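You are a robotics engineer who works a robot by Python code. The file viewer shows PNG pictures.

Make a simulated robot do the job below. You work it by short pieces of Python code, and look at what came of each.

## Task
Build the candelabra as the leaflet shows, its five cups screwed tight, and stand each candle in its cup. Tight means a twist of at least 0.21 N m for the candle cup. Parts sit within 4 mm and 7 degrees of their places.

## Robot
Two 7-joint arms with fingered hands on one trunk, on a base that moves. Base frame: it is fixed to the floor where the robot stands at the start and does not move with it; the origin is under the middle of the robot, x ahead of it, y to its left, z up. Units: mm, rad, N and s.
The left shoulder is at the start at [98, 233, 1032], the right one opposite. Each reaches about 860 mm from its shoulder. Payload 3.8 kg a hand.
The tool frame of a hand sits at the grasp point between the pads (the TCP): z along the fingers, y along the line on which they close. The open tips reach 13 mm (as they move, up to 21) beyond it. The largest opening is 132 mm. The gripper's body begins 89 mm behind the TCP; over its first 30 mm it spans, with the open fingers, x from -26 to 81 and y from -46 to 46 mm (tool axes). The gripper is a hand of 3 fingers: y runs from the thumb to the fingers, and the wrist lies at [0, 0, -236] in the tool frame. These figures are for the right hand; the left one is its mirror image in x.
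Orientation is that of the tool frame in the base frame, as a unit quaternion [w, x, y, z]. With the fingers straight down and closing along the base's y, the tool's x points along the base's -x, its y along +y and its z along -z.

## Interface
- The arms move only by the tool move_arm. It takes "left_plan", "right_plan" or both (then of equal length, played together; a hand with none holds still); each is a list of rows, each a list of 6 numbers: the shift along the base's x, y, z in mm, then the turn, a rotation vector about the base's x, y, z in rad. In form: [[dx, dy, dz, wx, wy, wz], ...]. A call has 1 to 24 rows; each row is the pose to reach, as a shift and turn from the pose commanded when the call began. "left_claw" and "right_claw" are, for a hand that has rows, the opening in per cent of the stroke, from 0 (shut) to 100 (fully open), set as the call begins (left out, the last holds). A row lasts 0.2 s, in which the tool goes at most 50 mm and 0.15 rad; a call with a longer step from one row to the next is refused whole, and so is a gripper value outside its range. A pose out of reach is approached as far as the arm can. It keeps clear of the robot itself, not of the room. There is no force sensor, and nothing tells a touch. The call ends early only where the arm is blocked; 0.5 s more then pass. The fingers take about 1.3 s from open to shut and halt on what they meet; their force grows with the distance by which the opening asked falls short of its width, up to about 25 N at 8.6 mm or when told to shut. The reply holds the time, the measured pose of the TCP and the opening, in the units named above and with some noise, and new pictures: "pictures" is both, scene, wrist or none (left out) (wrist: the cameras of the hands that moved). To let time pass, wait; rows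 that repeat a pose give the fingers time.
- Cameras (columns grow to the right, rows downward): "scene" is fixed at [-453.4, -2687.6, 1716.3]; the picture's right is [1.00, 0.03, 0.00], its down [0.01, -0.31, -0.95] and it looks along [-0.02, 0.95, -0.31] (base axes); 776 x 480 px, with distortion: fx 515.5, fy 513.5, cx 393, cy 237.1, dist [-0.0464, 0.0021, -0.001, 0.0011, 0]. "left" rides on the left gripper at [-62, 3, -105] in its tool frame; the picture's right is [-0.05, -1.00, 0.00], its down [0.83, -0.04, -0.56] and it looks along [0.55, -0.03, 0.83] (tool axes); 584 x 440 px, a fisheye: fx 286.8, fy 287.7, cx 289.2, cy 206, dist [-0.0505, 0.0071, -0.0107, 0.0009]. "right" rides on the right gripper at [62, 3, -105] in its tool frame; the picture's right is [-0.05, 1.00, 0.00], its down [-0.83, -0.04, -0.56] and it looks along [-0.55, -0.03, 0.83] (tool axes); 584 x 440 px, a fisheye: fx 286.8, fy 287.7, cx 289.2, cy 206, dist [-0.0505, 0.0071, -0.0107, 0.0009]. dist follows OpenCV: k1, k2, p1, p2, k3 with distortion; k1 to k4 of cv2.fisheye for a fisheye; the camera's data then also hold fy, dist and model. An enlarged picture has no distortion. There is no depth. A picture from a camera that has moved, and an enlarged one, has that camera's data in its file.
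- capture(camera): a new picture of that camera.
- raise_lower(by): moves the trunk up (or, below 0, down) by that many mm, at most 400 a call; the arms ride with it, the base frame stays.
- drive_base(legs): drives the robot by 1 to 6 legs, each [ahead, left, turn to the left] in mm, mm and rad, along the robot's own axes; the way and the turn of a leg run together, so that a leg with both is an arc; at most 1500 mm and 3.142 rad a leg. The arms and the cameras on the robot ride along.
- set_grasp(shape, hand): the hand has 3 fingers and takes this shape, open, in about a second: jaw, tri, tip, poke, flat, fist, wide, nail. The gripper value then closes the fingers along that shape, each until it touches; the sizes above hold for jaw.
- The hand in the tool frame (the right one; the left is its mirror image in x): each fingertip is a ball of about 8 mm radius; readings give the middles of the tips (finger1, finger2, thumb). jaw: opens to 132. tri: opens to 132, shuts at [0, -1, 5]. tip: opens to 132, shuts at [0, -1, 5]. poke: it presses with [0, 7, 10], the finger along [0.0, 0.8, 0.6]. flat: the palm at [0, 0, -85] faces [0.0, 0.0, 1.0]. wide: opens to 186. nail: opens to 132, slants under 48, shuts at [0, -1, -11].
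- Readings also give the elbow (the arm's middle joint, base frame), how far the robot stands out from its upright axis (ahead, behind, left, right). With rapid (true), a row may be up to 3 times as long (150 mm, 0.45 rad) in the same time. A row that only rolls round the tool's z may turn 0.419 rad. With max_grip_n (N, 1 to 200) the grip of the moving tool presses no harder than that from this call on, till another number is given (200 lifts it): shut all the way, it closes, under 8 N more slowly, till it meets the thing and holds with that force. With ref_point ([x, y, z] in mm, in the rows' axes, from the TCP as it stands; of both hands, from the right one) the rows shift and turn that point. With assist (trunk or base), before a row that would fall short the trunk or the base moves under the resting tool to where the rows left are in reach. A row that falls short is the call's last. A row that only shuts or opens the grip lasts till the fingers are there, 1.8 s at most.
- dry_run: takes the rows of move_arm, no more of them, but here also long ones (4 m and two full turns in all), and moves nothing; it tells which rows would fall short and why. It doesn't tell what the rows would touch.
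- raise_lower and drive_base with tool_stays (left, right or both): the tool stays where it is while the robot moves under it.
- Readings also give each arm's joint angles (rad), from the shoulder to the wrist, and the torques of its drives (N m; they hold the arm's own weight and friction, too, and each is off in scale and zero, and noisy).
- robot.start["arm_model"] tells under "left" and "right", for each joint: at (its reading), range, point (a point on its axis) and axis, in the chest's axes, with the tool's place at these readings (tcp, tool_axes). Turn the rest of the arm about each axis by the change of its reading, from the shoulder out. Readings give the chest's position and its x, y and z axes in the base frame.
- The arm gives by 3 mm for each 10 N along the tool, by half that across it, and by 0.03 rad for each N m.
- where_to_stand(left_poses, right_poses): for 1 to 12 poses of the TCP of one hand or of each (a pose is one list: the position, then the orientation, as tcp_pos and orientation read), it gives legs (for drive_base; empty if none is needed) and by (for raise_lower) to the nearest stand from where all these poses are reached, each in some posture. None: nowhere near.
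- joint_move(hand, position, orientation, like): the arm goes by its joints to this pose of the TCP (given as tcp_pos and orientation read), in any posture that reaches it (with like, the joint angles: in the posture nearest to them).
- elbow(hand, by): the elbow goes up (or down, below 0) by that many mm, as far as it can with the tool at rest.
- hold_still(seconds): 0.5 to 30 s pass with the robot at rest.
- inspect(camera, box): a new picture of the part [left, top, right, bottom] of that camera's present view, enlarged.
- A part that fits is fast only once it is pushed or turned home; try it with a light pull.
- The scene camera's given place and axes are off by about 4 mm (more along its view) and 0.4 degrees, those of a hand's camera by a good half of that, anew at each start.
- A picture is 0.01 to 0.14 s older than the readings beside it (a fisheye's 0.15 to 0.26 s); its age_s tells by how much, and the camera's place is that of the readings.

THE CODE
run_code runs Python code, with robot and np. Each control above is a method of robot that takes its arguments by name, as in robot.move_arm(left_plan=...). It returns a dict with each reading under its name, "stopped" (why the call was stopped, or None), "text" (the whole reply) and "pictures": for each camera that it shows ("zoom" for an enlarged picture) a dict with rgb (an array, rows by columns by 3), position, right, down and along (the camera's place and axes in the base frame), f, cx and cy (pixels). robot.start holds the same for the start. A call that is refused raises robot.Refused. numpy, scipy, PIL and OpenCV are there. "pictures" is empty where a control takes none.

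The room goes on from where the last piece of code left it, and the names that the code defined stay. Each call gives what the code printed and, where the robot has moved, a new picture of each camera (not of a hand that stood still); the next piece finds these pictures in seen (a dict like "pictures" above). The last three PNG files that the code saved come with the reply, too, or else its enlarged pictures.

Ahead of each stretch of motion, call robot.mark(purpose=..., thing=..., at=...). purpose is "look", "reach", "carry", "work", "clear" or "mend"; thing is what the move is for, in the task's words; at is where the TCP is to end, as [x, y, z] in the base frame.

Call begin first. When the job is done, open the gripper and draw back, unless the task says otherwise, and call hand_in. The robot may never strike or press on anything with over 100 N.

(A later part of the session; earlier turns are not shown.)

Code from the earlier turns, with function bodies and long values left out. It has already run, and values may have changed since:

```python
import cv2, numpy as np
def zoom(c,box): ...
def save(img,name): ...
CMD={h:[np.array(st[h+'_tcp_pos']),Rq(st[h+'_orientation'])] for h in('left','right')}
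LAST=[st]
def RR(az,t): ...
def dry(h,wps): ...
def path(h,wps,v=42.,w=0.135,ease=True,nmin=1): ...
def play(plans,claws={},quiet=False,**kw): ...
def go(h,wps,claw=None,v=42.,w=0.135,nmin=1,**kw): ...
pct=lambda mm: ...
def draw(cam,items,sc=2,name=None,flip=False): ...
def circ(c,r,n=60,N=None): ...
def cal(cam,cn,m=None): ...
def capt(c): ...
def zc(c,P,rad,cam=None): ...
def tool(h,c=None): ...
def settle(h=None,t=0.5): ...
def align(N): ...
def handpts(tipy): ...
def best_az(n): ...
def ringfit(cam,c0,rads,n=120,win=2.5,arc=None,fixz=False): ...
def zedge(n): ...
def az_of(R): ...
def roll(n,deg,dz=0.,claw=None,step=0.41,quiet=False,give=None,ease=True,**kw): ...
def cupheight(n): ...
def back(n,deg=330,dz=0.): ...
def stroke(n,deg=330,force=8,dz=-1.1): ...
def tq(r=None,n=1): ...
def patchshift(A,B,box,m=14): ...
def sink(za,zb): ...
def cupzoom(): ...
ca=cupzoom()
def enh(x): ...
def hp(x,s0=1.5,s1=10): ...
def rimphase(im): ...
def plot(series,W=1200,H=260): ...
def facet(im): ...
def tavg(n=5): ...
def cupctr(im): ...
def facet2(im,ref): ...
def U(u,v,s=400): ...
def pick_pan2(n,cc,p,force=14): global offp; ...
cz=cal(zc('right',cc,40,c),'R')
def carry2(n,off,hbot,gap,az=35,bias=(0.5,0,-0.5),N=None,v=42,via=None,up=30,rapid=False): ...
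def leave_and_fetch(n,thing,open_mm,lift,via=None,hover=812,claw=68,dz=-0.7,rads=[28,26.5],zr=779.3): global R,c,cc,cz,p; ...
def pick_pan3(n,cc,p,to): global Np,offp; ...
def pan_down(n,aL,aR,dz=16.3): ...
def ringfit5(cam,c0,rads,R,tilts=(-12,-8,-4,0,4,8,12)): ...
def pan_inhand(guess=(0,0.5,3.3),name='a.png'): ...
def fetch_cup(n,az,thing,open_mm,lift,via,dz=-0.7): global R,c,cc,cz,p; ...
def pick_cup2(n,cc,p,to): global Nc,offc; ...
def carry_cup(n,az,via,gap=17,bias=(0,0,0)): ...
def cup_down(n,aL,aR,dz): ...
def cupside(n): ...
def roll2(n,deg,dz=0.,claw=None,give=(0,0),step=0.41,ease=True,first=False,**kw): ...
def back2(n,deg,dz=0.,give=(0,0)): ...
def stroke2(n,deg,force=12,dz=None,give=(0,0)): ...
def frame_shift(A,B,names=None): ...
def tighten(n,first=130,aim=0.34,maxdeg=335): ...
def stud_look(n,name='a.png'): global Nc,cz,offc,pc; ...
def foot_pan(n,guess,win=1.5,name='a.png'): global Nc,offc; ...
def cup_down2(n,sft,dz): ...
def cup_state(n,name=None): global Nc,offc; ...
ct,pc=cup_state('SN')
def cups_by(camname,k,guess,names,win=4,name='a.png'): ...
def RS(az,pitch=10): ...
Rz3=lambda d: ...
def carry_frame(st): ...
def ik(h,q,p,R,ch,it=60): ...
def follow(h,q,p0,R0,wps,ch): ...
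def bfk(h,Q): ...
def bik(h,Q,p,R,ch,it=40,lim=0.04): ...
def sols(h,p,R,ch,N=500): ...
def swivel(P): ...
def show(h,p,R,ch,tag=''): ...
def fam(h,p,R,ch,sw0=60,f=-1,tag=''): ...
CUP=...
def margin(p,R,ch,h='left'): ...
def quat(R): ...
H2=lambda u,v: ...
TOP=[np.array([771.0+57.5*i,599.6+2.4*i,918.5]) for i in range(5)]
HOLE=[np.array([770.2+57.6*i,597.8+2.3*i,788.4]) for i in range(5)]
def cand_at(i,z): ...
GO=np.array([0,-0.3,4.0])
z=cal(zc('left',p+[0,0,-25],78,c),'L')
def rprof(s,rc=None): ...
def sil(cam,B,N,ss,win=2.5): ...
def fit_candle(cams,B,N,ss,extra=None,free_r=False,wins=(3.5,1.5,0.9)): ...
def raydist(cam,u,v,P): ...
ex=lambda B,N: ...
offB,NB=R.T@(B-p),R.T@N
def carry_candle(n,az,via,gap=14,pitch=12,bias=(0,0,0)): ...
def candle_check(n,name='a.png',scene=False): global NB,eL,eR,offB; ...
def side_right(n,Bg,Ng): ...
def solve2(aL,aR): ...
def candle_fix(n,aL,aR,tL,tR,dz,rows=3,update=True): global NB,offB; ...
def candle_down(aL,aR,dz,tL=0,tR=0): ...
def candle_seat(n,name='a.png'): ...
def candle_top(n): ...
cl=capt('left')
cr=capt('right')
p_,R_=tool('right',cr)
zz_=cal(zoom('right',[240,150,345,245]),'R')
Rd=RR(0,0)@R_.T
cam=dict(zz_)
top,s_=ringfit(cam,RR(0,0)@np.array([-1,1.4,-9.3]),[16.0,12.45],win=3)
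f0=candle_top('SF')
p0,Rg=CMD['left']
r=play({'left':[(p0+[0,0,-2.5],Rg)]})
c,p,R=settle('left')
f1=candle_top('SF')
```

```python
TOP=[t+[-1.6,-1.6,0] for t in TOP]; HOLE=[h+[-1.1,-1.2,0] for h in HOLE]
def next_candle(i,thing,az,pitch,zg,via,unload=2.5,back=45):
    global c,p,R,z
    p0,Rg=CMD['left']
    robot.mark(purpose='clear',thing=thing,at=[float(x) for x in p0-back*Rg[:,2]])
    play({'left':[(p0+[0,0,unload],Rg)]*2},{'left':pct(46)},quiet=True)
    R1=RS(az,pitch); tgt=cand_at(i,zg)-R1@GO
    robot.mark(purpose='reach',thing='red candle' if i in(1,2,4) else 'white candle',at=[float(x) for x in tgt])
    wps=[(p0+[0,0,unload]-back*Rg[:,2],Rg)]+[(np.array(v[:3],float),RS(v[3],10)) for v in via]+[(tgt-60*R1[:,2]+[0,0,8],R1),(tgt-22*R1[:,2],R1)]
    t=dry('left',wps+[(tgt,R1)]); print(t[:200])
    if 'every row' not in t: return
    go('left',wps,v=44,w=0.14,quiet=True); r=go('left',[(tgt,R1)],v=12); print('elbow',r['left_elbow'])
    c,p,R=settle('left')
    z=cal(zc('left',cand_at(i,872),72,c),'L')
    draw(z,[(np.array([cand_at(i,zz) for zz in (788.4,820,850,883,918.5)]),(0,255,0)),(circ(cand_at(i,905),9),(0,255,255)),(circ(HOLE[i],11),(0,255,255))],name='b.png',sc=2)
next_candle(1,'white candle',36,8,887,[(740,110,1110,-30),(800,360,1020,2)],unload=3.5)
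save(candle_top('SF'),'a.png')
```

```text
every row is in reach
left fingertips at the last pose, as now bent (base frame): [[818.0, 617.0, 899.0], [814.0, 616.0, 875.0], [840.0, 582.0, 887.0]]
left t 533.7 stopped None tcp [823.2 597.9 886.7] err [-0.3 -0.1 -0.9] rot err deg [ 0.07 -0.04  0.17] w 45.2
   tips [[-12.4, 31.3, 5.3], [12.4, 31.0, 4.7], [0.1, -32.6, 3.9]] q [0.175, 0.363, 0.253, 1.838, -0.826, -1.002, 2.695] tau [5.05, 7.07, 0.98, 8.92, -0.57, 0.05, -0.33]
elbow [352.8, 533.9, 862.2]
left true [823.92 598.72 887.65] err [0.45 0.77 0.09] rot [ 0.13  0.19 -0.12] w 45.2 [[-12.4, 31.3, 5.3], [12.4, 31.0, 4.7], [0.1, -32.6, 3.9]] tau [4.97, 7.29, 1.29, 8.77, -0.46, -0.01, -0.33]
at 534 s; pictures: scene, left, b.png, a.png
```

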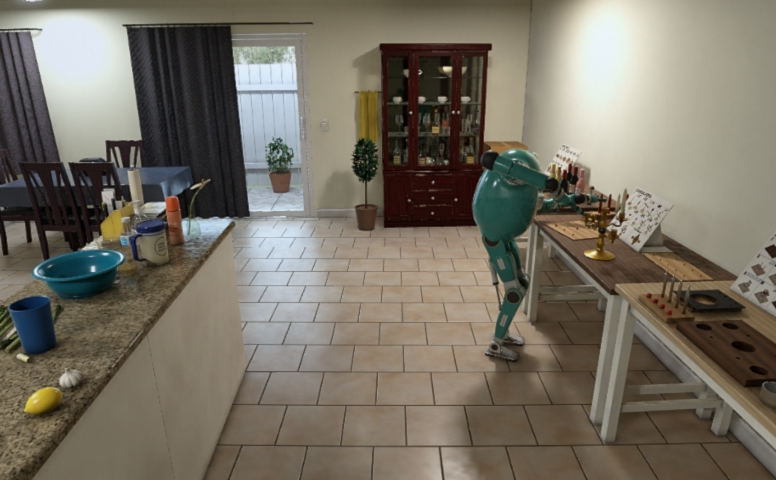

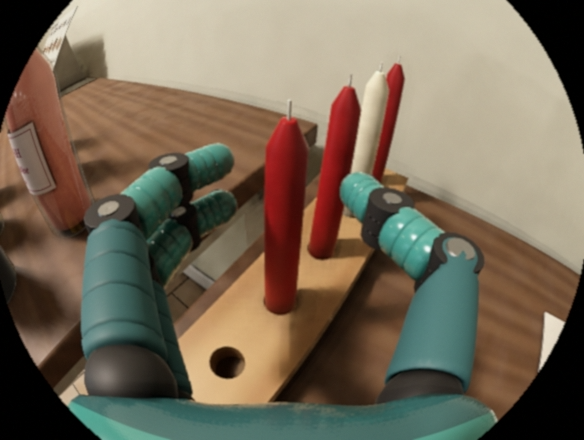

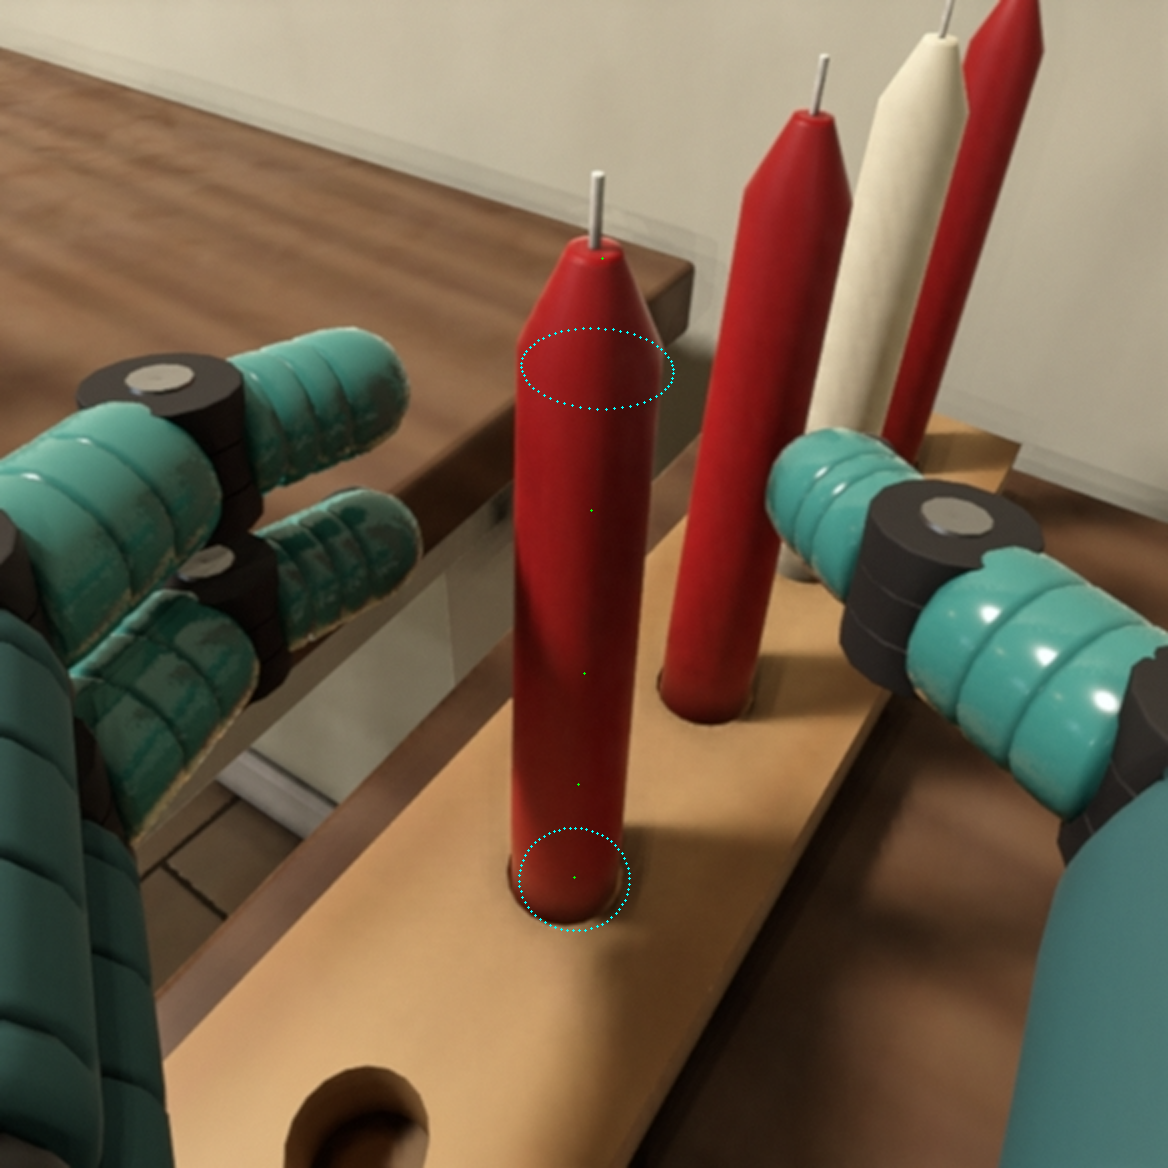

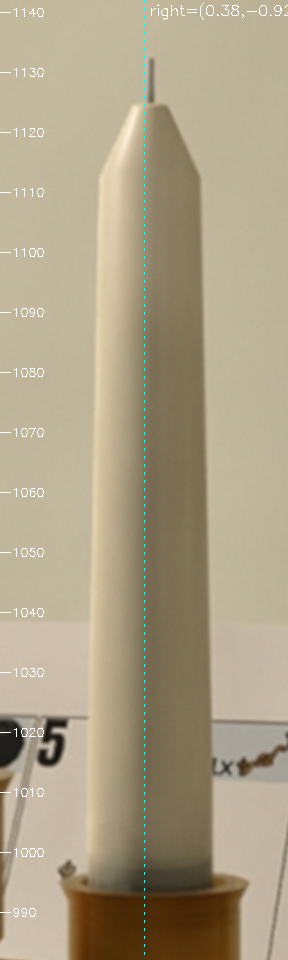

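```python
def take_candle(i,n,az,via,pitch,dfwd=0,dleft=0,gap=13,force=9):
    global offB,NB,r
    p0,Rg=CMD['left']; fw=Rg[:,2]*[1,1,0]; fw/=np.linalg.norm(fw); d=fw*dfwd+Rg[:,1]*dleft
    r=play({'left':[(p0+d,Rg)]*(1 if not d.any() else 1)},{'left':0},max_grip_n=force,quiet=True)
    if r['left_width']>18: r=settle() or LAST[0]
    print('w',r['left_width'],r['left_fingertips'])
    if not 10<r['left_width']<19: print('check grip'); return None
    p,R=tool('left'); NB=R.T@np.array([0,0,1.]); offB=GO-NB*((p+R@GO)[2]-767.6); print(offB,NB)
    robot.mark(purpose='carry',thing='red candle' if i in(1,2,4) else 'white candle',at=[float(x) for x in CUP[n]+[0,0,96]])
    p0,Rg=CMD['left']
    go('left',[(p0+[0,0,30],Rg)],v=15,quiet=True)
    r=carry_candle(n,az,via,gap=gap,pitch=pitch)
    if r: settle('left')
    return r
r=take_candle(1,'LM',-50,[(835,520,1000,24),(845,370,1100,0),(790,110,1130,-30),(620,-120,1135,-48)] if False else [(835,520,1000,24),(845,370,1100,0)],8,1.5,1.0) if False else None
# the way to this cup passes between the leaflet, the first candle and the centre cup: test its room first
def room(wps,obst,h='left',held=True):
    P=path(h,wps,20,0.07); HL=handpts(16)*[-1,1,1,1]
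    HL=np.vstack([HL,[[0,0,z,44] for z in(-150,-190,-236)],[[32,y,-105,15] for y in(-10,10)]]+([[np.r_[offB_+NB_*s,11] for s in range(5,160,10)]] if held else []))
    out={}
    for p_,R_ in P:
        Q=HL[:,:3]@R_.T+p_
        for k,(c_,rad,top) in obst.items():
            dr=np.maximum(np.linalg.norm((Q-c_)[:,:2],axis=1)-rad,0); dz=np.maximum(Q[:,2]-top,0); d=(np.hypot(dr,dz)-HL[:,3]).min()
            if d<out.get(k,(999,))[0]: out[k]=(round(d),p_.round(0))
    return out
def obstacles(lit,skip):
    o={}
    for n,c_ in CUP.items():
        if n==skip: continue
        o[n+'cup']=(c_,16,c_[2]); o[n+'pan']=(c_,28,c_[2]-29)
        if n in lit: o[n+'candle']=(c_,11,c_[2]+138)
    return o
NB_=RS(36,8).T@np.array([0,0,1.]); offB_=GO-NB_*119.4
tg=CUP['LM']+[0,0,119.4]; Rf=RS(-50,8)
for via in ([(835,520,1000,24),(845,370,1100,0),(760,120,1170,-28),(610,-120,1180,-48),(585,-215,1140,-50)],
            [(835,520,1000,24),(845,370,1100,0),(800,110,1140,-30),(770,-120,1130,-62),(700,-250,1100,-66)]):
    w=[(np.array(v[:3],float),RS(v[3],8)) for v in via]+[(tg+[0,0,13],Rf),(tg+[0,0,-22],Rf)]
    print({k:v for k,v in room(w,obstacles(['SF'],'LM')).items() if v[0]<45})
```

```text
{'Ccup': (24, array([ 574., -264., 1041.])), 'Cpan': (38, array([ 574., -264., 1041.])), 'SFcandle': (24, array([ 612., -115., 1180.])), 'SNcup': (24, array([ 574., -264., 1041.]))}
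{'Ccup': (24, array([ 574., -264., 1041.])), 'Cpan': (38, array([ 574., -264., 1041.])), 'SFcandle': (-29, array([ 702., -249., 1101.])), 'SNcup': (24, array([ 574., -264., 1041.]))}
at 534 s; pictures: none, as the robot has not moved
```

```python
via=[(835,520,1000,24),(840,370,1100,0),(760,170,1155,-26),(640,0,1165,-44),(582,-130,1165,-50),(574,-222,1135,-50)]
w=[(np.array(v[:3],float),RS(v[3],8)) for v in via]+[(tg+[0,14,23],Rf),(tg+[0,0,13],Rf),(tg+[0,0,-22],Rf)]
rm=room(w,obstacles(['SF'],'LM')); print({k:v for k,v in rm.items() if v[0]<50})
if min(v[0] for v in rm.values())>15:
    r=take_candle(1,'LM',-50,via,8,1.5,1.0)
    if r: out=candle_check('LM')
```

```text
{'Ccup': (18, array([ 580., -147., 1164.])), 'Cpan': (38, array([ 574., -264., 1041.])), 'SFcandle': (47, array([ 578., -168., 1159.])), 'SNcup': (24, array([ 574., -264., 1041.])), 'SNpan': (49, array([ 574., -264., 1041.]))}
w 17.5 [[-11.7, 18.1, 5.0], [11.9, 17.3, 4.4], [0.6, -17.7, 3.9]]
[117.796  -0.535  20.629] [-0.99   0.002 -0.14 ]
every row is in reach
left fingertips at the last pose, as now bent (base frame): [[587.0, -257.0, 1088.0], [585.0, -254.0, 1064.0], [563.0, -274.0, 1076.0]]
left t 542.5 stopped None tcp [ 572.6 -258.  1078.6] err [1.  2.9 2.1] rot err deg [ 0.02 -0.12 -0.02] w 12.9
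   tips [[-11.8, 14.1, 5.3], [12.2, 14.5, 5.1], [0.7, -14.4, 4.5]] q [1.229, -0.232, -0.791, 1.377, -0.407, -1.061, 2.492] tau [12.6, -2.74, 2.76, 8.39, -0.39, 0.16, -0.42]
elbow [456.2, 191.6, 995.8]
left true [ 572.7  -259.17 1078.5 ] err [1.12 1.7  1.98] rot [ 0.2  -0.23 -0.14] w 12.9 [[-11.8, 14.1, 5.3], [12.2, 14.5, 5.1], [0.7, -14.4, 4.5]] tau [12.9, -2.83, 2.51, 8.0, -0.5, 0.23, -0.35]
own: rim [ 572.6 -262.7  944. ] 0.53 foot-rim along eL 0.13 tilt -0.021 e 0.18 eL [-0.8  -0.61] foot z-rim 15.0
right: foot at px 399 tilt -0.048 e 0.07 eR [ 0.11 -0.99] predicted px 301
at 543 s; pictures: scene, left, a.png
```

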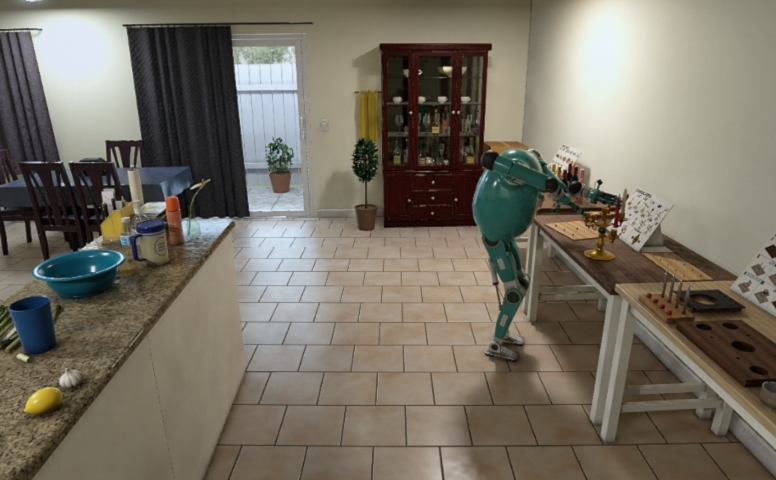

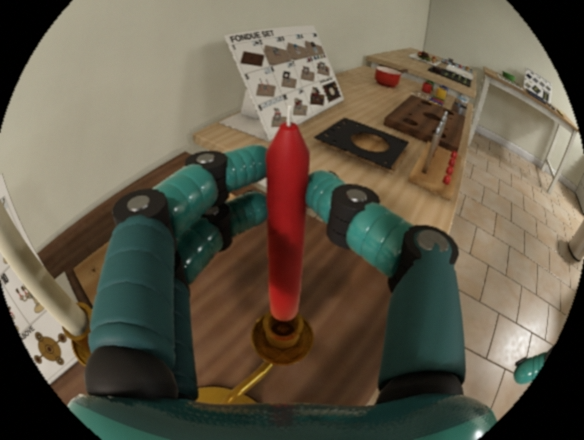

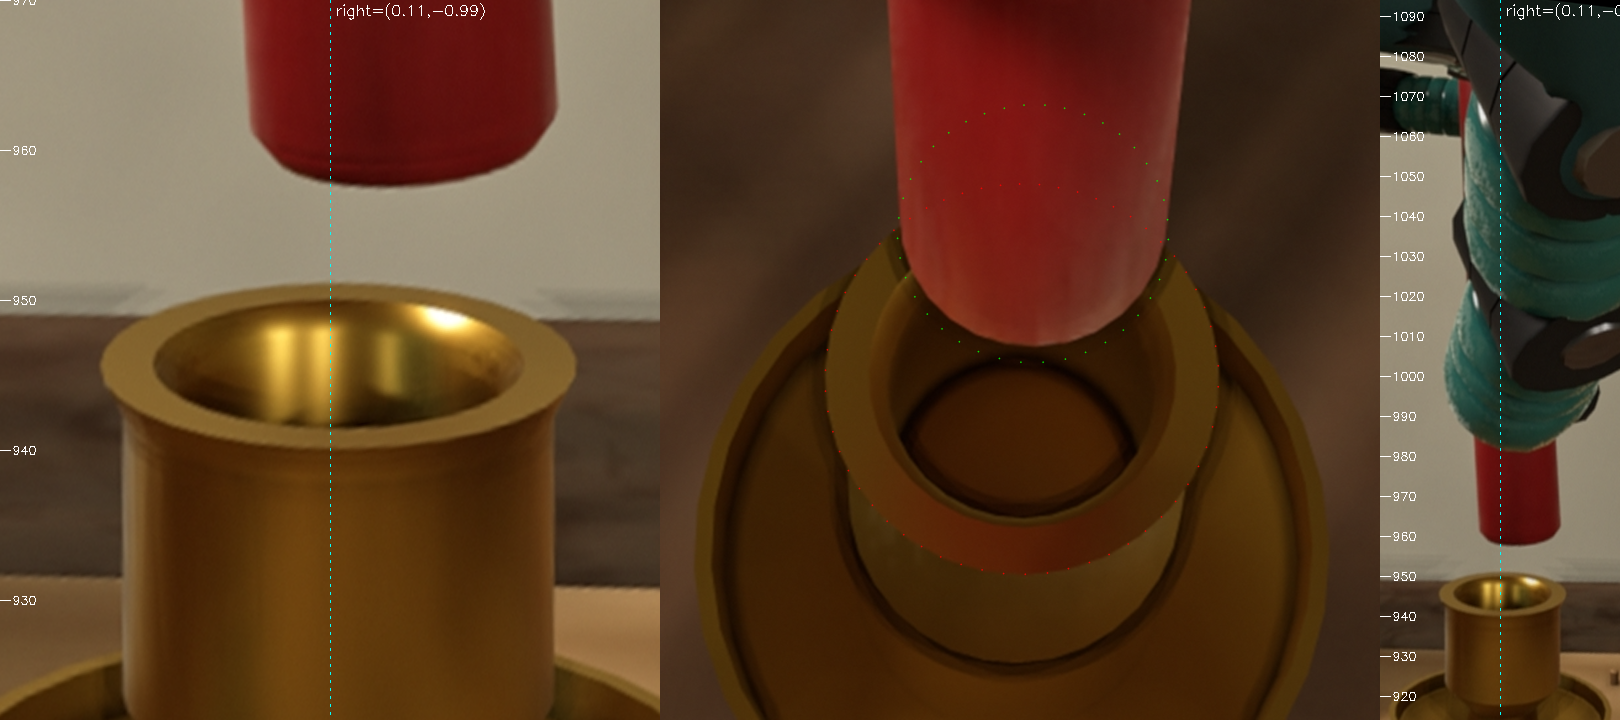

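```python
r=candle_fix('LM',0.3,4.3,-0.018,-0.052,-10.2); settle('left'); out=candle_check('LM')
```

```text
foot moves [-2.692  4.038 -0.   ] tcp moves [-0.8 -2.  -9.8] in hand [116.9  -3.6  25.9] [-0.982  0.028 -0.188]
left t 543.9 stopped None tcp [ 571.6 -262.8 1069.3] err [0.8 0.1 2.6] rot err deg [-0.16  0.22 -0.13] w 12.9
   tips [[-11.8, 14.1, 5.3], [12.2, 14.5, 5.1], [0.7, -14.4, 4.5]] q [1.239, -0.246, -0.78, 1.351, -0.365, -1.084, 2.456] tau [12.53, -2.44, 2.35, 8.43, -0.42, 0.18, -0.38]
left true [ 573.19 -261.55 1067.48] err [2.41 1.33 0.8 ] rot [ 0.15  0.15 -0.02] w 12.9 [[-11.8, 14.1, 5.3], [12.2, 14.5, 5.1], [0.7, -14.4, 4.5]] tau [13.24, -2.81, 2.5, 8.23, -0.48, 0.23, -0.33]
own: rim [ 573.6 -261.8  944. ] 0.53 foot-rim along eL 0.96 tilt -0.006 e 0.13 eL [-0.78 -0.62] foot z-rim 3.8
right: foot at px 367 tilt -0.022 e 0.21 eR [ 0.11 -0.99] predicted px 336
at 544 s; pictures: scene, left, a.png
```

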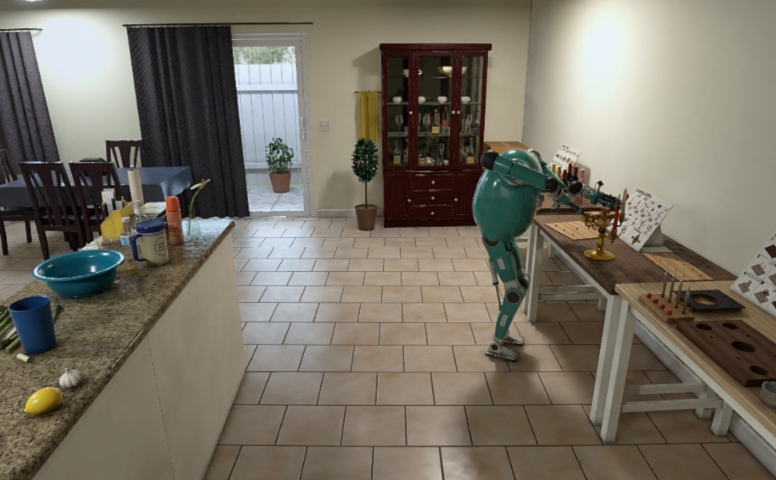

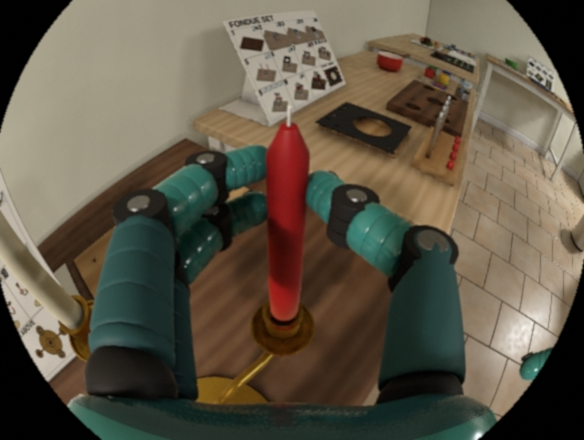

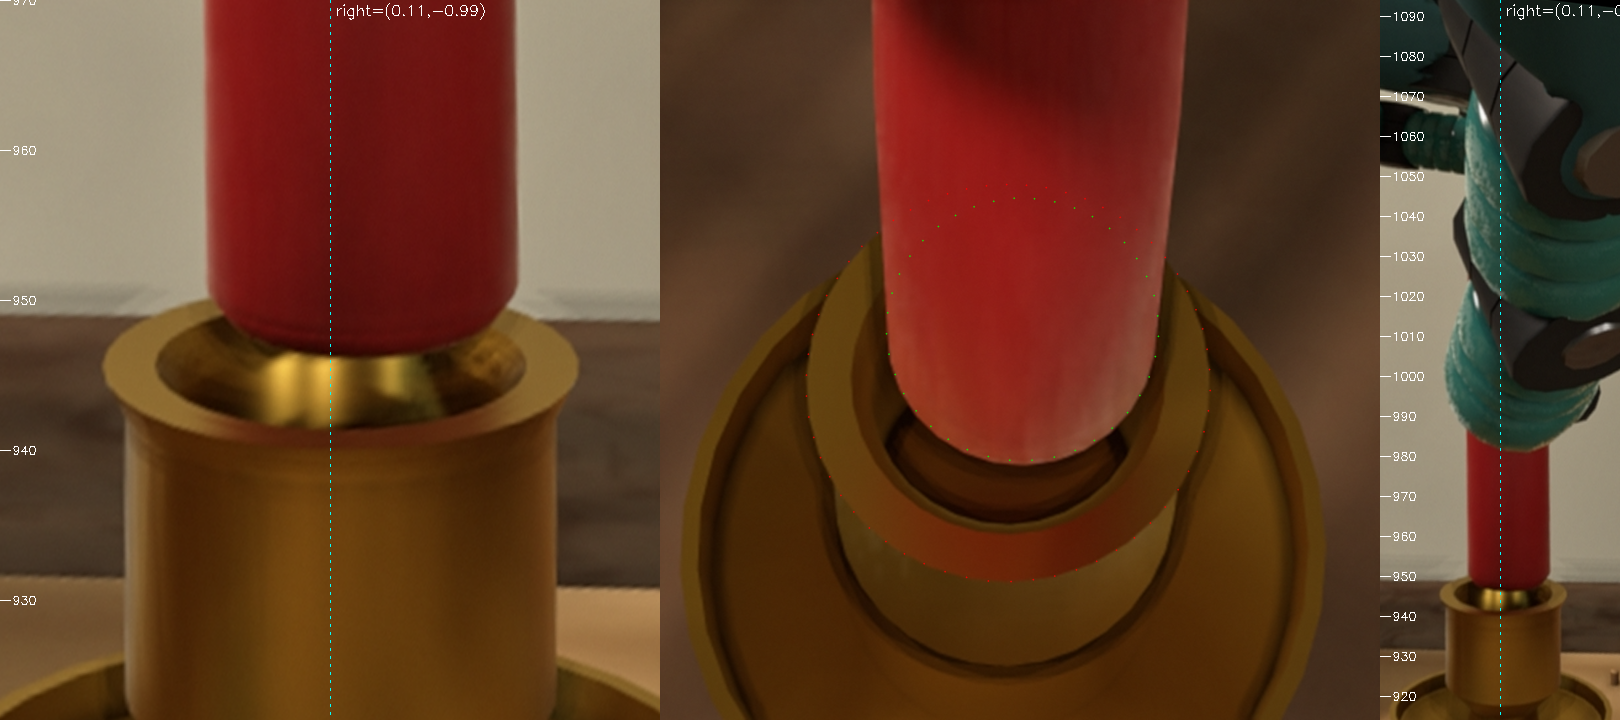

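```python
def candle_down(aL,aR,dz,tL=0,tR=0):
    d=solve2(aL,aR); N=solve2(tL,tR)+[0,0,1]; N/=np.linalg.norm(N); p0,R0_=CMD['left']; R1=align(N)@R0_; f0=p0+R0_@offB-d; print(-d)
    return play({'left':[(f0+[0,0,-z]-R1@offB,R1) for z in np.array([0.02,0.14,0.36,0.66,0.89,1])*dz]})
r=candle_down(0.9,1.4,26.2,-0.004,-0.008); c,p,R=settle('left'); candle_seat('LM')
```

```text
[ 0.026  1.411 -0.   ]
left t 545.9 stopped None tcp [ 571.7 -261.4 1042.3] err [0.7 1.  1.8] rot err deg [-0.02  0.06 -0.1 ] w 12.9
   tips [[-11.8, 14.1, 5.3], [12.2, 14.5, 5.1], [0.7, -14.4, 4.5]] q [1.19, -0.246, -0.808, 1.332, -0.405, -1.045, 2.478] tau [10.99, -3.54, 1.68, 6.86, -0.02, -0.14, -0.28]
left true [ 572.16 -261.31 1041.41] err [1.2  1.1  0.91] rot [ 0.02 -0.05 -0.04] w 12.9 [[-11.8, 14.1, 5.3], [12.2, 14.5, 5.1], [0.7, -14.4, 4.5]] tau [11.24, -3.19, 1.73, 7.26, 0.16, -0.36, -0.33]
at 546 s; pictures: scene, left, a.png
```

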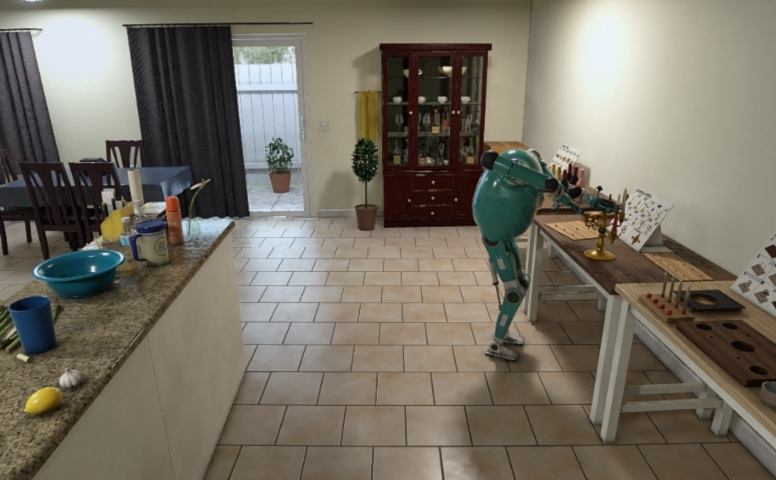

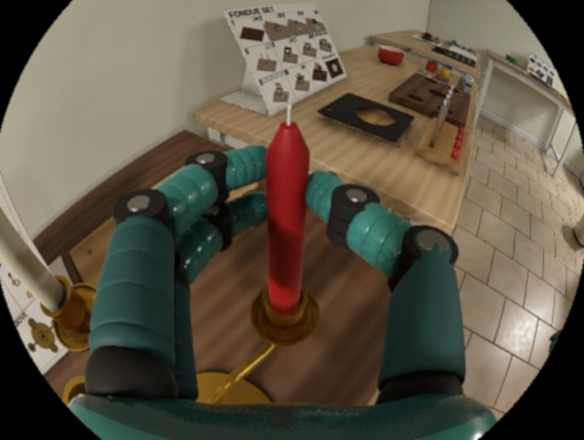

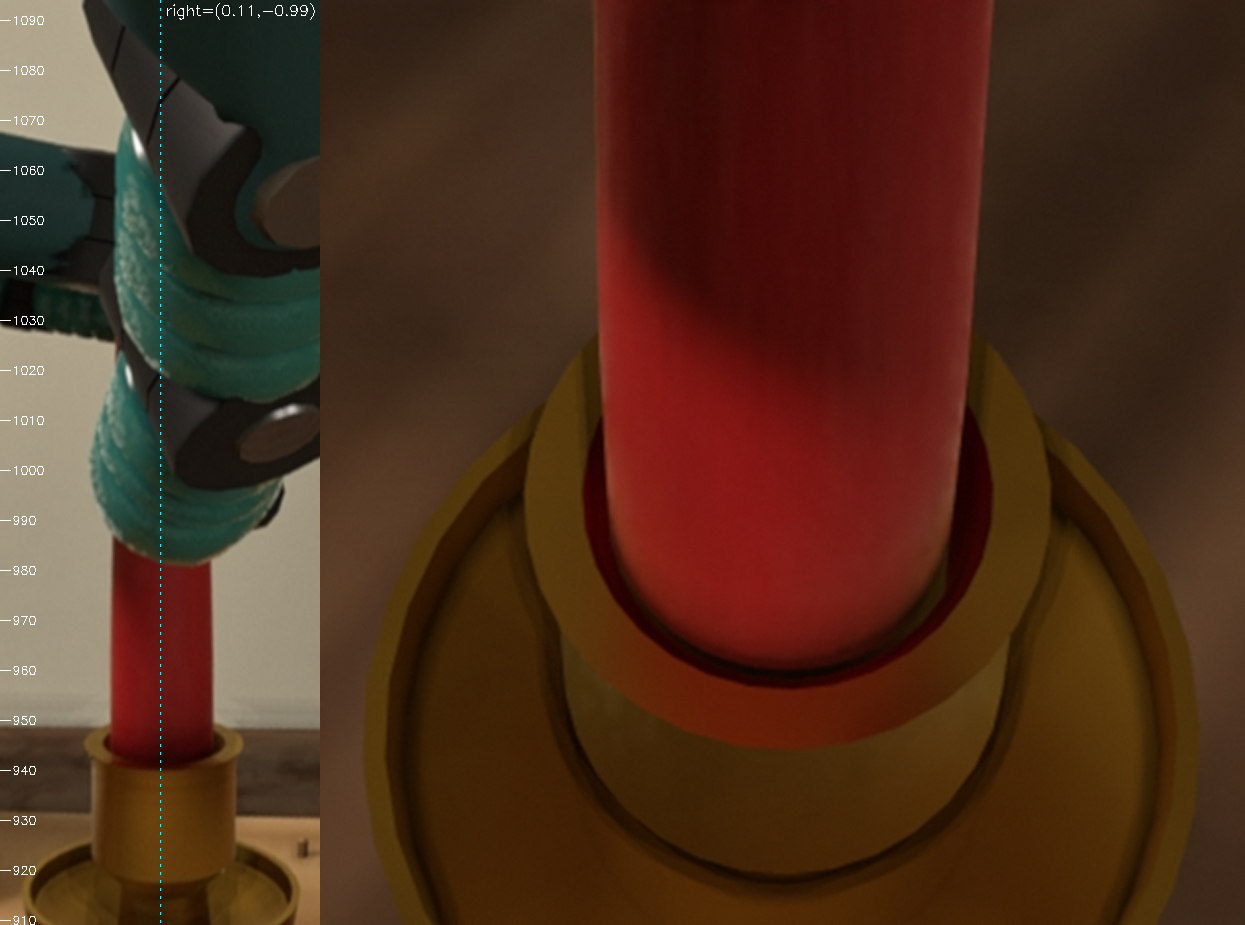

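```python
def room2(wps,obst,tipy=31,held=False,h='left',start=None):
    old=[x.copy() for x in CMD[h]]
    if start is not None: CMD[h]=[np.array(start[0],float),start[1]]
    try: P=path(h,wps,15,0.06)
    finally: CMD[h]=old
    HL=handpts(tipy)*[-1,1,1,1]
    HL=np.vstack([HL,[[0,0,z,44] for z in(-150,-190,-236)],[[32,y,-105,15] for y in(-10,10)]]+([[np.r_[offB_+NB_*s,11] for s in range(5,160,10)]] if held else []))
    out={}
    for p_,R_ in P:
        Q=HL[:,:3]@R_.T+p_
        for k,(c_,rad,top) in obst.items():
            dr=np.maximum(np.linalg.norm((Q-c_)[:,:2],axis=1)-rad,0); dz=np.maximum(Q[:,2]-top,0); d=(np.hypot(dr,dz)-HL[:,3]).min()
            if d<out.get(k,(999,))[0]: out[k]=(round(d),p_.round(0).tolist())
    return out
p0,Rg=CMD['left']
R1=RS(34,8); tgt=cand_at(2,887)-R1@GO
for via in ([(570,-190,1110,-49),(600,-80,1160,-45),(680,60,1165,-36),(770,220,1130,-18),(815,400,1010,8)],
            [(555,-190,1095,-49),(590,-80,1140,-45),(670,60,1140,-36),(760,220,1110,-18),(815,400,1010,8)],
            [(550,-180,1090,-49),(580,-60,1120,-45),(660,80,1110,-34),(745,240,1070,-15),(805,410,990,10)]):
    wps=[(p0+[0,0,2.5]-45*Rg[:,2],Rg)]+[(np.array(v[:3],float),RS(v[3],10)) for v in via]+[(tgt-60*R1[:,2]+[0,0,8],R1),(tgt-22*R1[:,2],R1)]
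    ob=obstacles(['SF','LM'],None)
    for j in (3,4): ob['c%d'%j]=(TOP[j],11,927)
    ob['leaf']=(np.array([1130,130,0.]),250,1027)
    print(room2(wps,ob))
    sh=np.array([298,420,1172.])
    print([round(np.linalg.norm(p_-236*R_[:,2]-sh)) for p_,R_ in wps])
    print(dry('left',wps+[(tgt,R1)])[:200])
```

```text
{'Ccup': (19, [551.0, -244.0, 1044.0]), 'Cpan': (41, [563.0, -256.0, 1041.0]), 'LMcup': (78, [563.0, -256.0, 1041.0]), 'LMpan': (106, [563.0, -256.0, 1041.0]), 'LMcandle': (9, [563.0, -256.0, 1041.0]), 'LPcup': (151, [563.0, -256.0, 1041.0]), 'LPpan': (164, [563.0, -256.0, 1041.0]), 'SFcup': (82, [563.0, -256.0, 1041.0]), 'SFpan': (91, [563.0, -256.0, 1041.0]), 'SFcandle': (31, [585.0, -136.0, 1144.0]), 'SNcup': (25, [551.0, -244.0, 1044.0]), 'SNpan': (52, [563.0, -256.0, 1041.0]), 'c3': (51, [863.0, 588.0, 891.0]), 'c4': (103, [863.0, 588.0, 891.0]), 'leaf': (112, [803.0, 335.0, 1058.0])}
[487, 451, 364, 298, 282, 316, 414, 448]
every row is in reach
left fingertips at the last pose, as now bent (base frame): [[879.0, 616.0, 899.0], [875.0, 615.0, 875.0], [893.0, 590.0, 887.0]]
{'Ccup': (19, [551.0, -245.0, 1044.0]), 'Cpan': (41, [563.0, -256.0, 1041.0]), 'LMcup': (78, [563.0, -256.0, 1041.0]), 'LMpan': (106, [563.0, -256.0, 1041.0]), 'LMcandle': (9, [563.0, -256.0, 1041.0]), 'LPcup': (152, [563.0, -256.0, 1041.0]), 'LPpan': (164, [543.0, -224.0, 1055.0]), 'SFcup': (82, [563.0, -256.0, 1041.0]), 'SFpan': (91, [563.0, -256.0, 1041.0]), 'SFcandle': (41, [572.0, -132.0, 1127.0]), 'SNcup': (25, [551.0, -245.0, 1044.0]), 'SNpan': (52, [563.0, -256.0, 1041.0]), 'c3': (51, [863.0, 588.0, 891.0]), 'c4': (103, [863.0, 588.0, 891.0]), 'leaf': (112, [800.0, 332.0, 1053.0])}
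[487, 448, 359, 290, 274, 316, 414, 448]
every row is in reach
left fingertips at the last pose, as now bent (base frame): [[879.0, 616.0, 899.0], [875.0, 615.0, 875.0], [893.0, 590.0, 887.0]]
{'Ccup': (20, [544.0, -234.0, 1049.0]), 'Cpan': (42, [563.0, -256.0, 1042.0]), 'LMcup': (78, [563.0, -256.0, 1042.0]), 'LMpan': (106, [563.0, -256.0, 1042.0]), 'LMcandle': (9, [563.0, -256.0, 1042.0]), 'LPcup': (147, [556.0, -149.0, 1102.0]), 'LPpan': (163, [543.0, -223.0, 1055.0]), 'SFcup': (82, [563.0, -256.0, 1042.0]), 'SFpan': (91, [563.0, -256.0, 1042.0]), 'SFcandle': (53, [559.0, -135.0, 1107.0]), 'SNcup': (26, [551.0, -246.0, 1045.0]), 'SNpan': (52, [563.0, -256.0, 1042.0]), 'c3': (51, [863.0, 588.0, 891.0]), 'c4': (103, [863.0, 588.0, 891.0]), 'leaf': (126, [779.0, 324.0, 1034.0])}
[487, 438, 337, 271, 260, 316, 414, 448]
every row is in reach
left fingertips at the last pose, as now bent (base frame): [[879.0, 616.0, 899.0], [875.0, 615.0, 875.0], [893.0, 590.0, 887.0]]
at 546 s; pictures: scene
```

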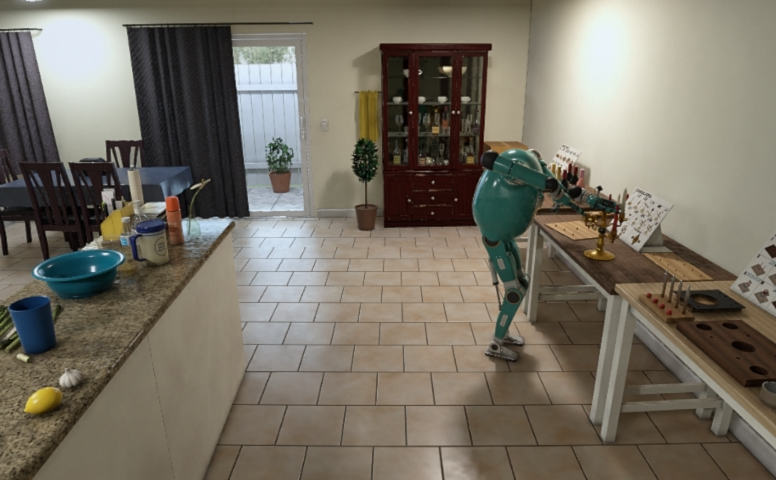

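```python
for j in (2,3,4):
    TOP[j]=TOP[j]+[0.7,1.5,0]; HOLE[j]=HOLE[j]+[0.7,1.5,0]
next_candle(2,'red candle',34,8,887,[(555,-190,1095,-49),(590,-80,1142,-45),(672,60,1142,-36),(762,220,1110,-18),(815,400,1010,8)])
f1=candle_top('LM'); f2=candle_top('SF'); save(np.hstack([f1,f2]),'a.png')
```

```text
every row is in reach
left fingertips at the last pose, as now bent (base frame): [[876.0, 622.0, 899.0], [874.0, 621.0, 875.0], [897.0, 587.0, 887.0]]
left t 554.2 stopped None tcp [883.6 601.9 888.1] err [ 2.  -0.   0.5] rot err deg [ 0.05  0.07 -0.04] w 45.3
   tips [[-11.9, 31.0, 4.6], [11.9, 30.8, 6.7], [-0.1, -31.8, 5.2]] q [0.316, 0.4, 0.3, 1.642, -0.798, -0.892, 2.676] tau [7.5, 9.14, 0.87, 9.31, -0.42, 0.03, -0.31]
elbow [396.7, 524.3, 871.1]
left true [882.11 602.93 887.74] err [0.49 0.98 0.18] rot [ 0.2   0.09 -0.05] w 45.3 [[-11.9, 31.0, 4.6], [11.9, 30.8, 6.7], [-0.1, -31.8, 5.2]] tau [7.3, 8.89, 1.18, 8.9, -0.45, -0.01, -0.32]
at 555 s; pictures: scene, left, b.png, a.png
```

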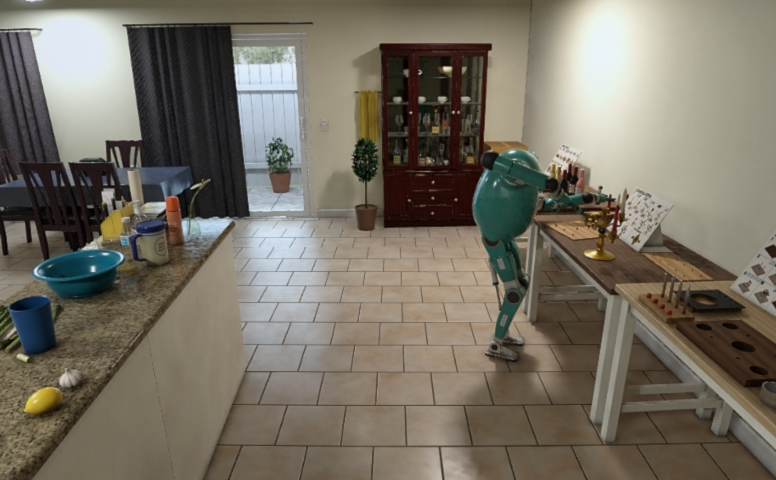

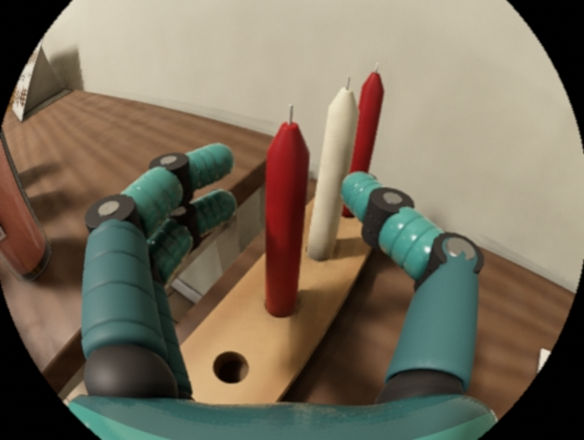

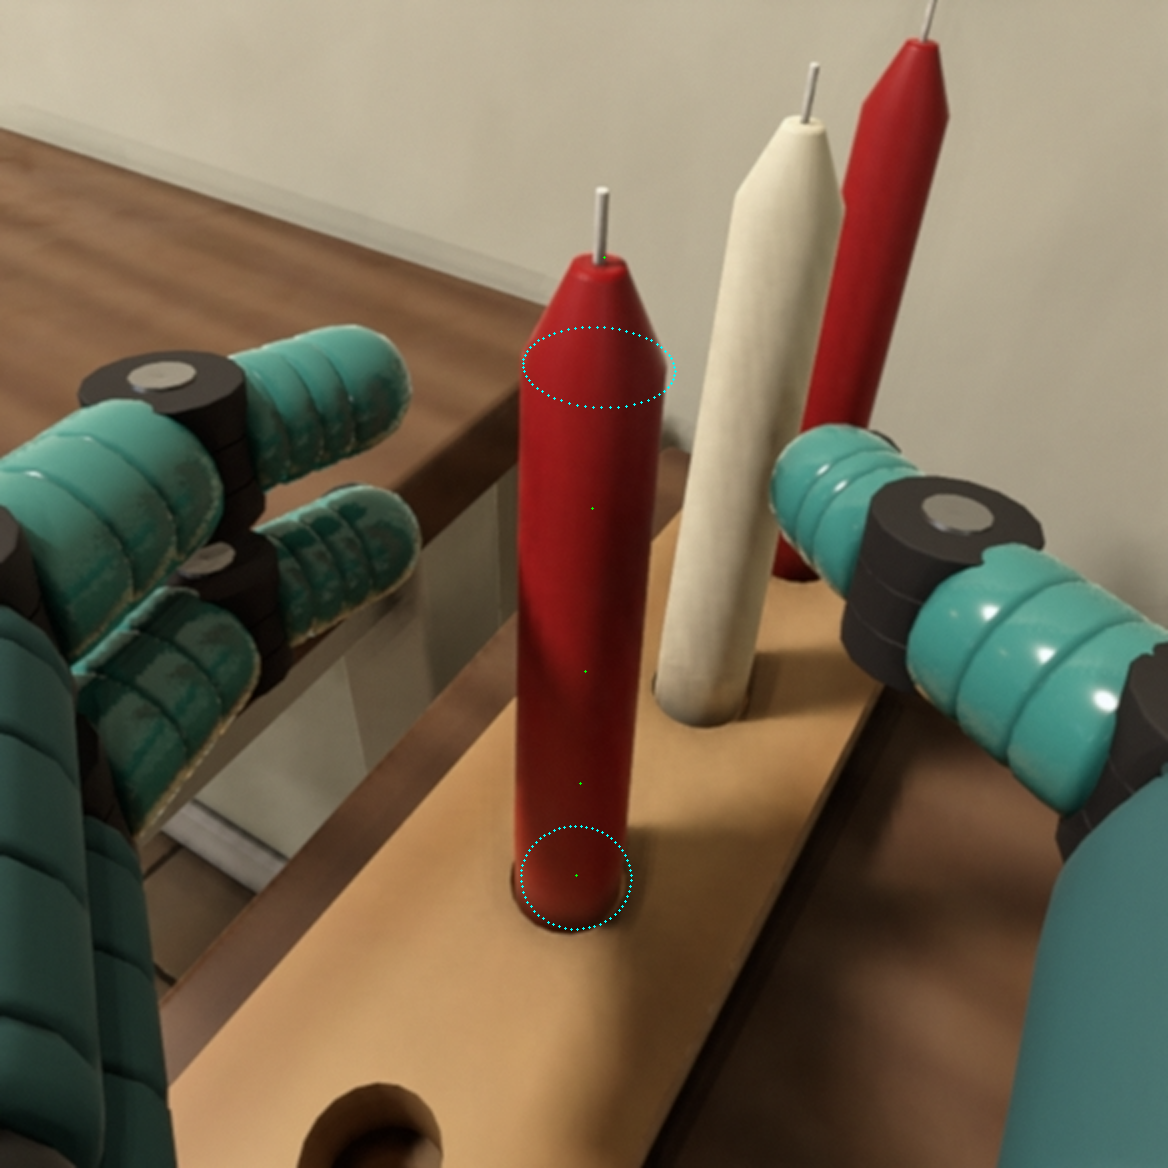

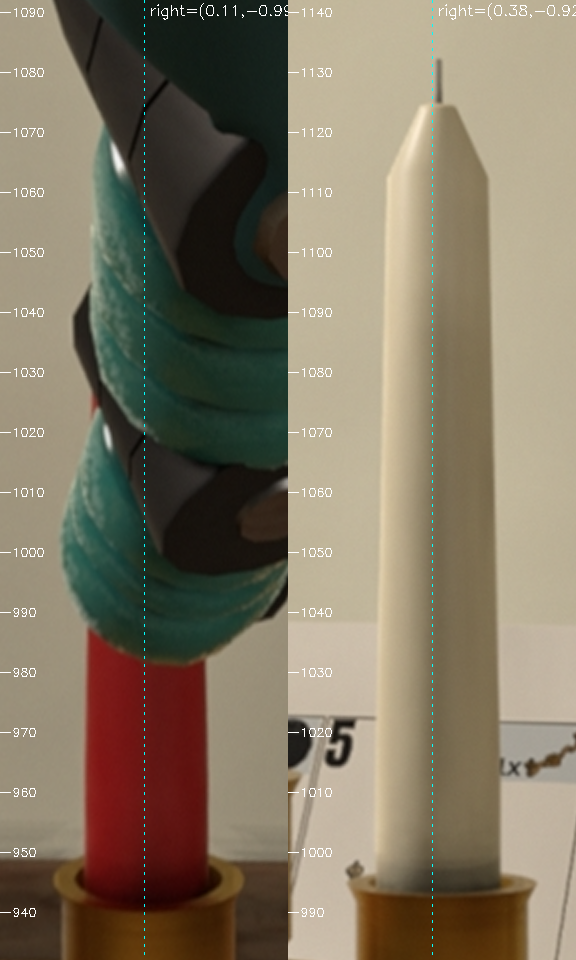

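```python
sh=np.array([298,420,1172.])
def plan_carry(n,az,via,pitch,lit,gap=13):
    Rg=RS(az,pitch); Rg=align(Rg@NB_)@Rg
    tgt=CUP[n]+[0,0,gap]-Rg@offB_
    wps=[(np.array(v[:3],float),RS(v[3],pitch)) for v in via]
    d=(wps[-1][0]-tgt)[:2]; d/=np.linalg.norm(d)
    wps+=[(np.r_[tgt[:2]+d*14,tgt[2]+10],Rg),(tgt,Rg)]
    ob=obstacles(lit,None)
    for j in (3,4): ob['c%d'%j]=(TOP[j],11,927)
    ob['leaf']=(np.array([1130,130,0.]),250,1027)
    p0,R0=CMD['left']
    o=room2(wps,ob,16,True,start=(p0+[0,0,30],R0))
    print({k:v for k,v in o.items() if v[0]<70})
    print([round(np.linalg.norm(p_-236*R_[:,2]-sh)) for p_,R_ in wps], tgt.round(1))
    print(dry('left',[(p0+[0,0,30],R0)]+wps)[:200])
viaC=[(858,540,985,26),(840,370,1100,0),(752,170,1155,-27),(640,10,1175,-46),(582,-85,1175,-56)]
plan_carry('C',-58,viaC,11,['SF','LM'])
```

```text
{'Ccup': (7, [565.0, -131.0, 1153.0]), 'Cpan': (36, [565.0, -131.0, 1153.0]), 'SFcandle': (58, [567.0, -126.0, 1157.0]), 'c3': (35, [879.0, 597.0, 924.0])}
[380, 315, 288, 307, 352, 371, 381] [ 565.5 -130.6 1153. ]
every row is in reach
left fingertips at the last pose, as now bent (base frame): [[595.0, -120.0, 1164.0], [594.0, -118.0, 1140.0], [541.0, -152.0, 1152.0]]
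at 555 s; pictures: scene
```

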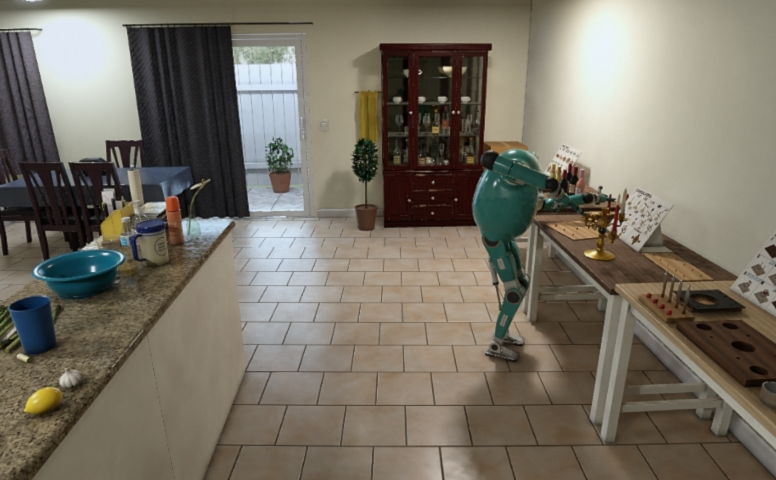

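```python
def take_candle(i,n,az,via,pitch,dfwd=0,dleft=0,gap=13,force=9,swing=0.04):
    global offB,NB,r
    p0,Rg=CMD['left']; fw=Rg[:,2]*[1,1,0]; fw/=np.linalg.norm(fw); d=fw*dfwd+Rg[:,1]*dleft
    r=play({'left':[(p0+d,Rg)]},{'left':0},max_grip_n=force,quiet=True)
    if r['left_width']>18: r=settle() or LAST[0]
    print('w',r['left_width'],r['left_fingertips'])
    if not 10<r['left_width']<19: print('check grip'); return None
    p,R=tool('left'); NB=R.T@np.array([0,0,1.]); L=((p+R@GO)[2]-767.6)
    NB=NB+[0,0,-swing]; NB/=np.linalg.norm(NB); offB=GO-NB*L; print(offB,NB)
    robot.mark(purpose='carry',thing='red candle' if i in(1,2,4) else 'white candle',at=[float(x) for x in CUP[n]+[0,0,96]])
    p0,Rg=CMD['left']
    go('left',[(p0+[0,0,30],Rg)],v=15,quiet=True)
    r=carry_candle(n,az,via,gap=gap,pitch=pitch)
    if r: settle('left')
    return r
r=take_candle(2,'C',-58,viaC,11,dfwd=0,dleft=0.3)
if r: candle_check('C')
```

```text
w 13.7 [[-11.9, 14.4, 5.4], [12.2, 15.8, 5.3], [0.8, -14.6, 4.0]]
[117.692  -0.773  25.21 ] [-0.984  0.004 -0.177]
every row is in reach
left fingertips at the last pose, as now bent (base frame): [[582.0, -129.0, 1164.0], [580.0, -125.0, 1141.0], [555.0, -142.0, 1153.0]]
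left t 562.4 stopped None tcp [ 565.8 -129.3 1153.3] err [0.3 1.3 0. ] rot err deg [ 0.02 -0.1   0.26] w 13.6
   tips [[-11.9, 14.4, 5.4], [11.5, 14.9, 5.5], [0.6, -15.1, 4.0]] q [1.121, -0.009, -0.627, 2.021, -0.03, -1.372, 2.126] tau [12.17, -1.46, 2.48, 7.14, -0.31, 0.54, -0.37]
elbow [502.5, 260.1, 973.5]
left true [ 567.95 -128.37 1154.94] err [2.49 2.23 1.64] rot [ 0.03 -0.16  0.12] w 13.6 [[-11.9, 14.4, 5.4], [11.5, 14.9, 5.5], [0.6, -15.1, 4.0]] tau [12.44, -1.17, 2.54, 6.98, -0.3, 0.46, -0.38]
own: rim [ 566.9 -132.6 1020. ] 0.49 foot-rim along eL -1.20 tilt -0.021 e 0.10 eL [-0.88 -0.48] foot z-rim 14.6
right: foot at px 350 tilt -0.012 e 0.07 eR [ 0.47 -0.88] predicted px 320
at 563 s; pictures: scene, left, a.png
```

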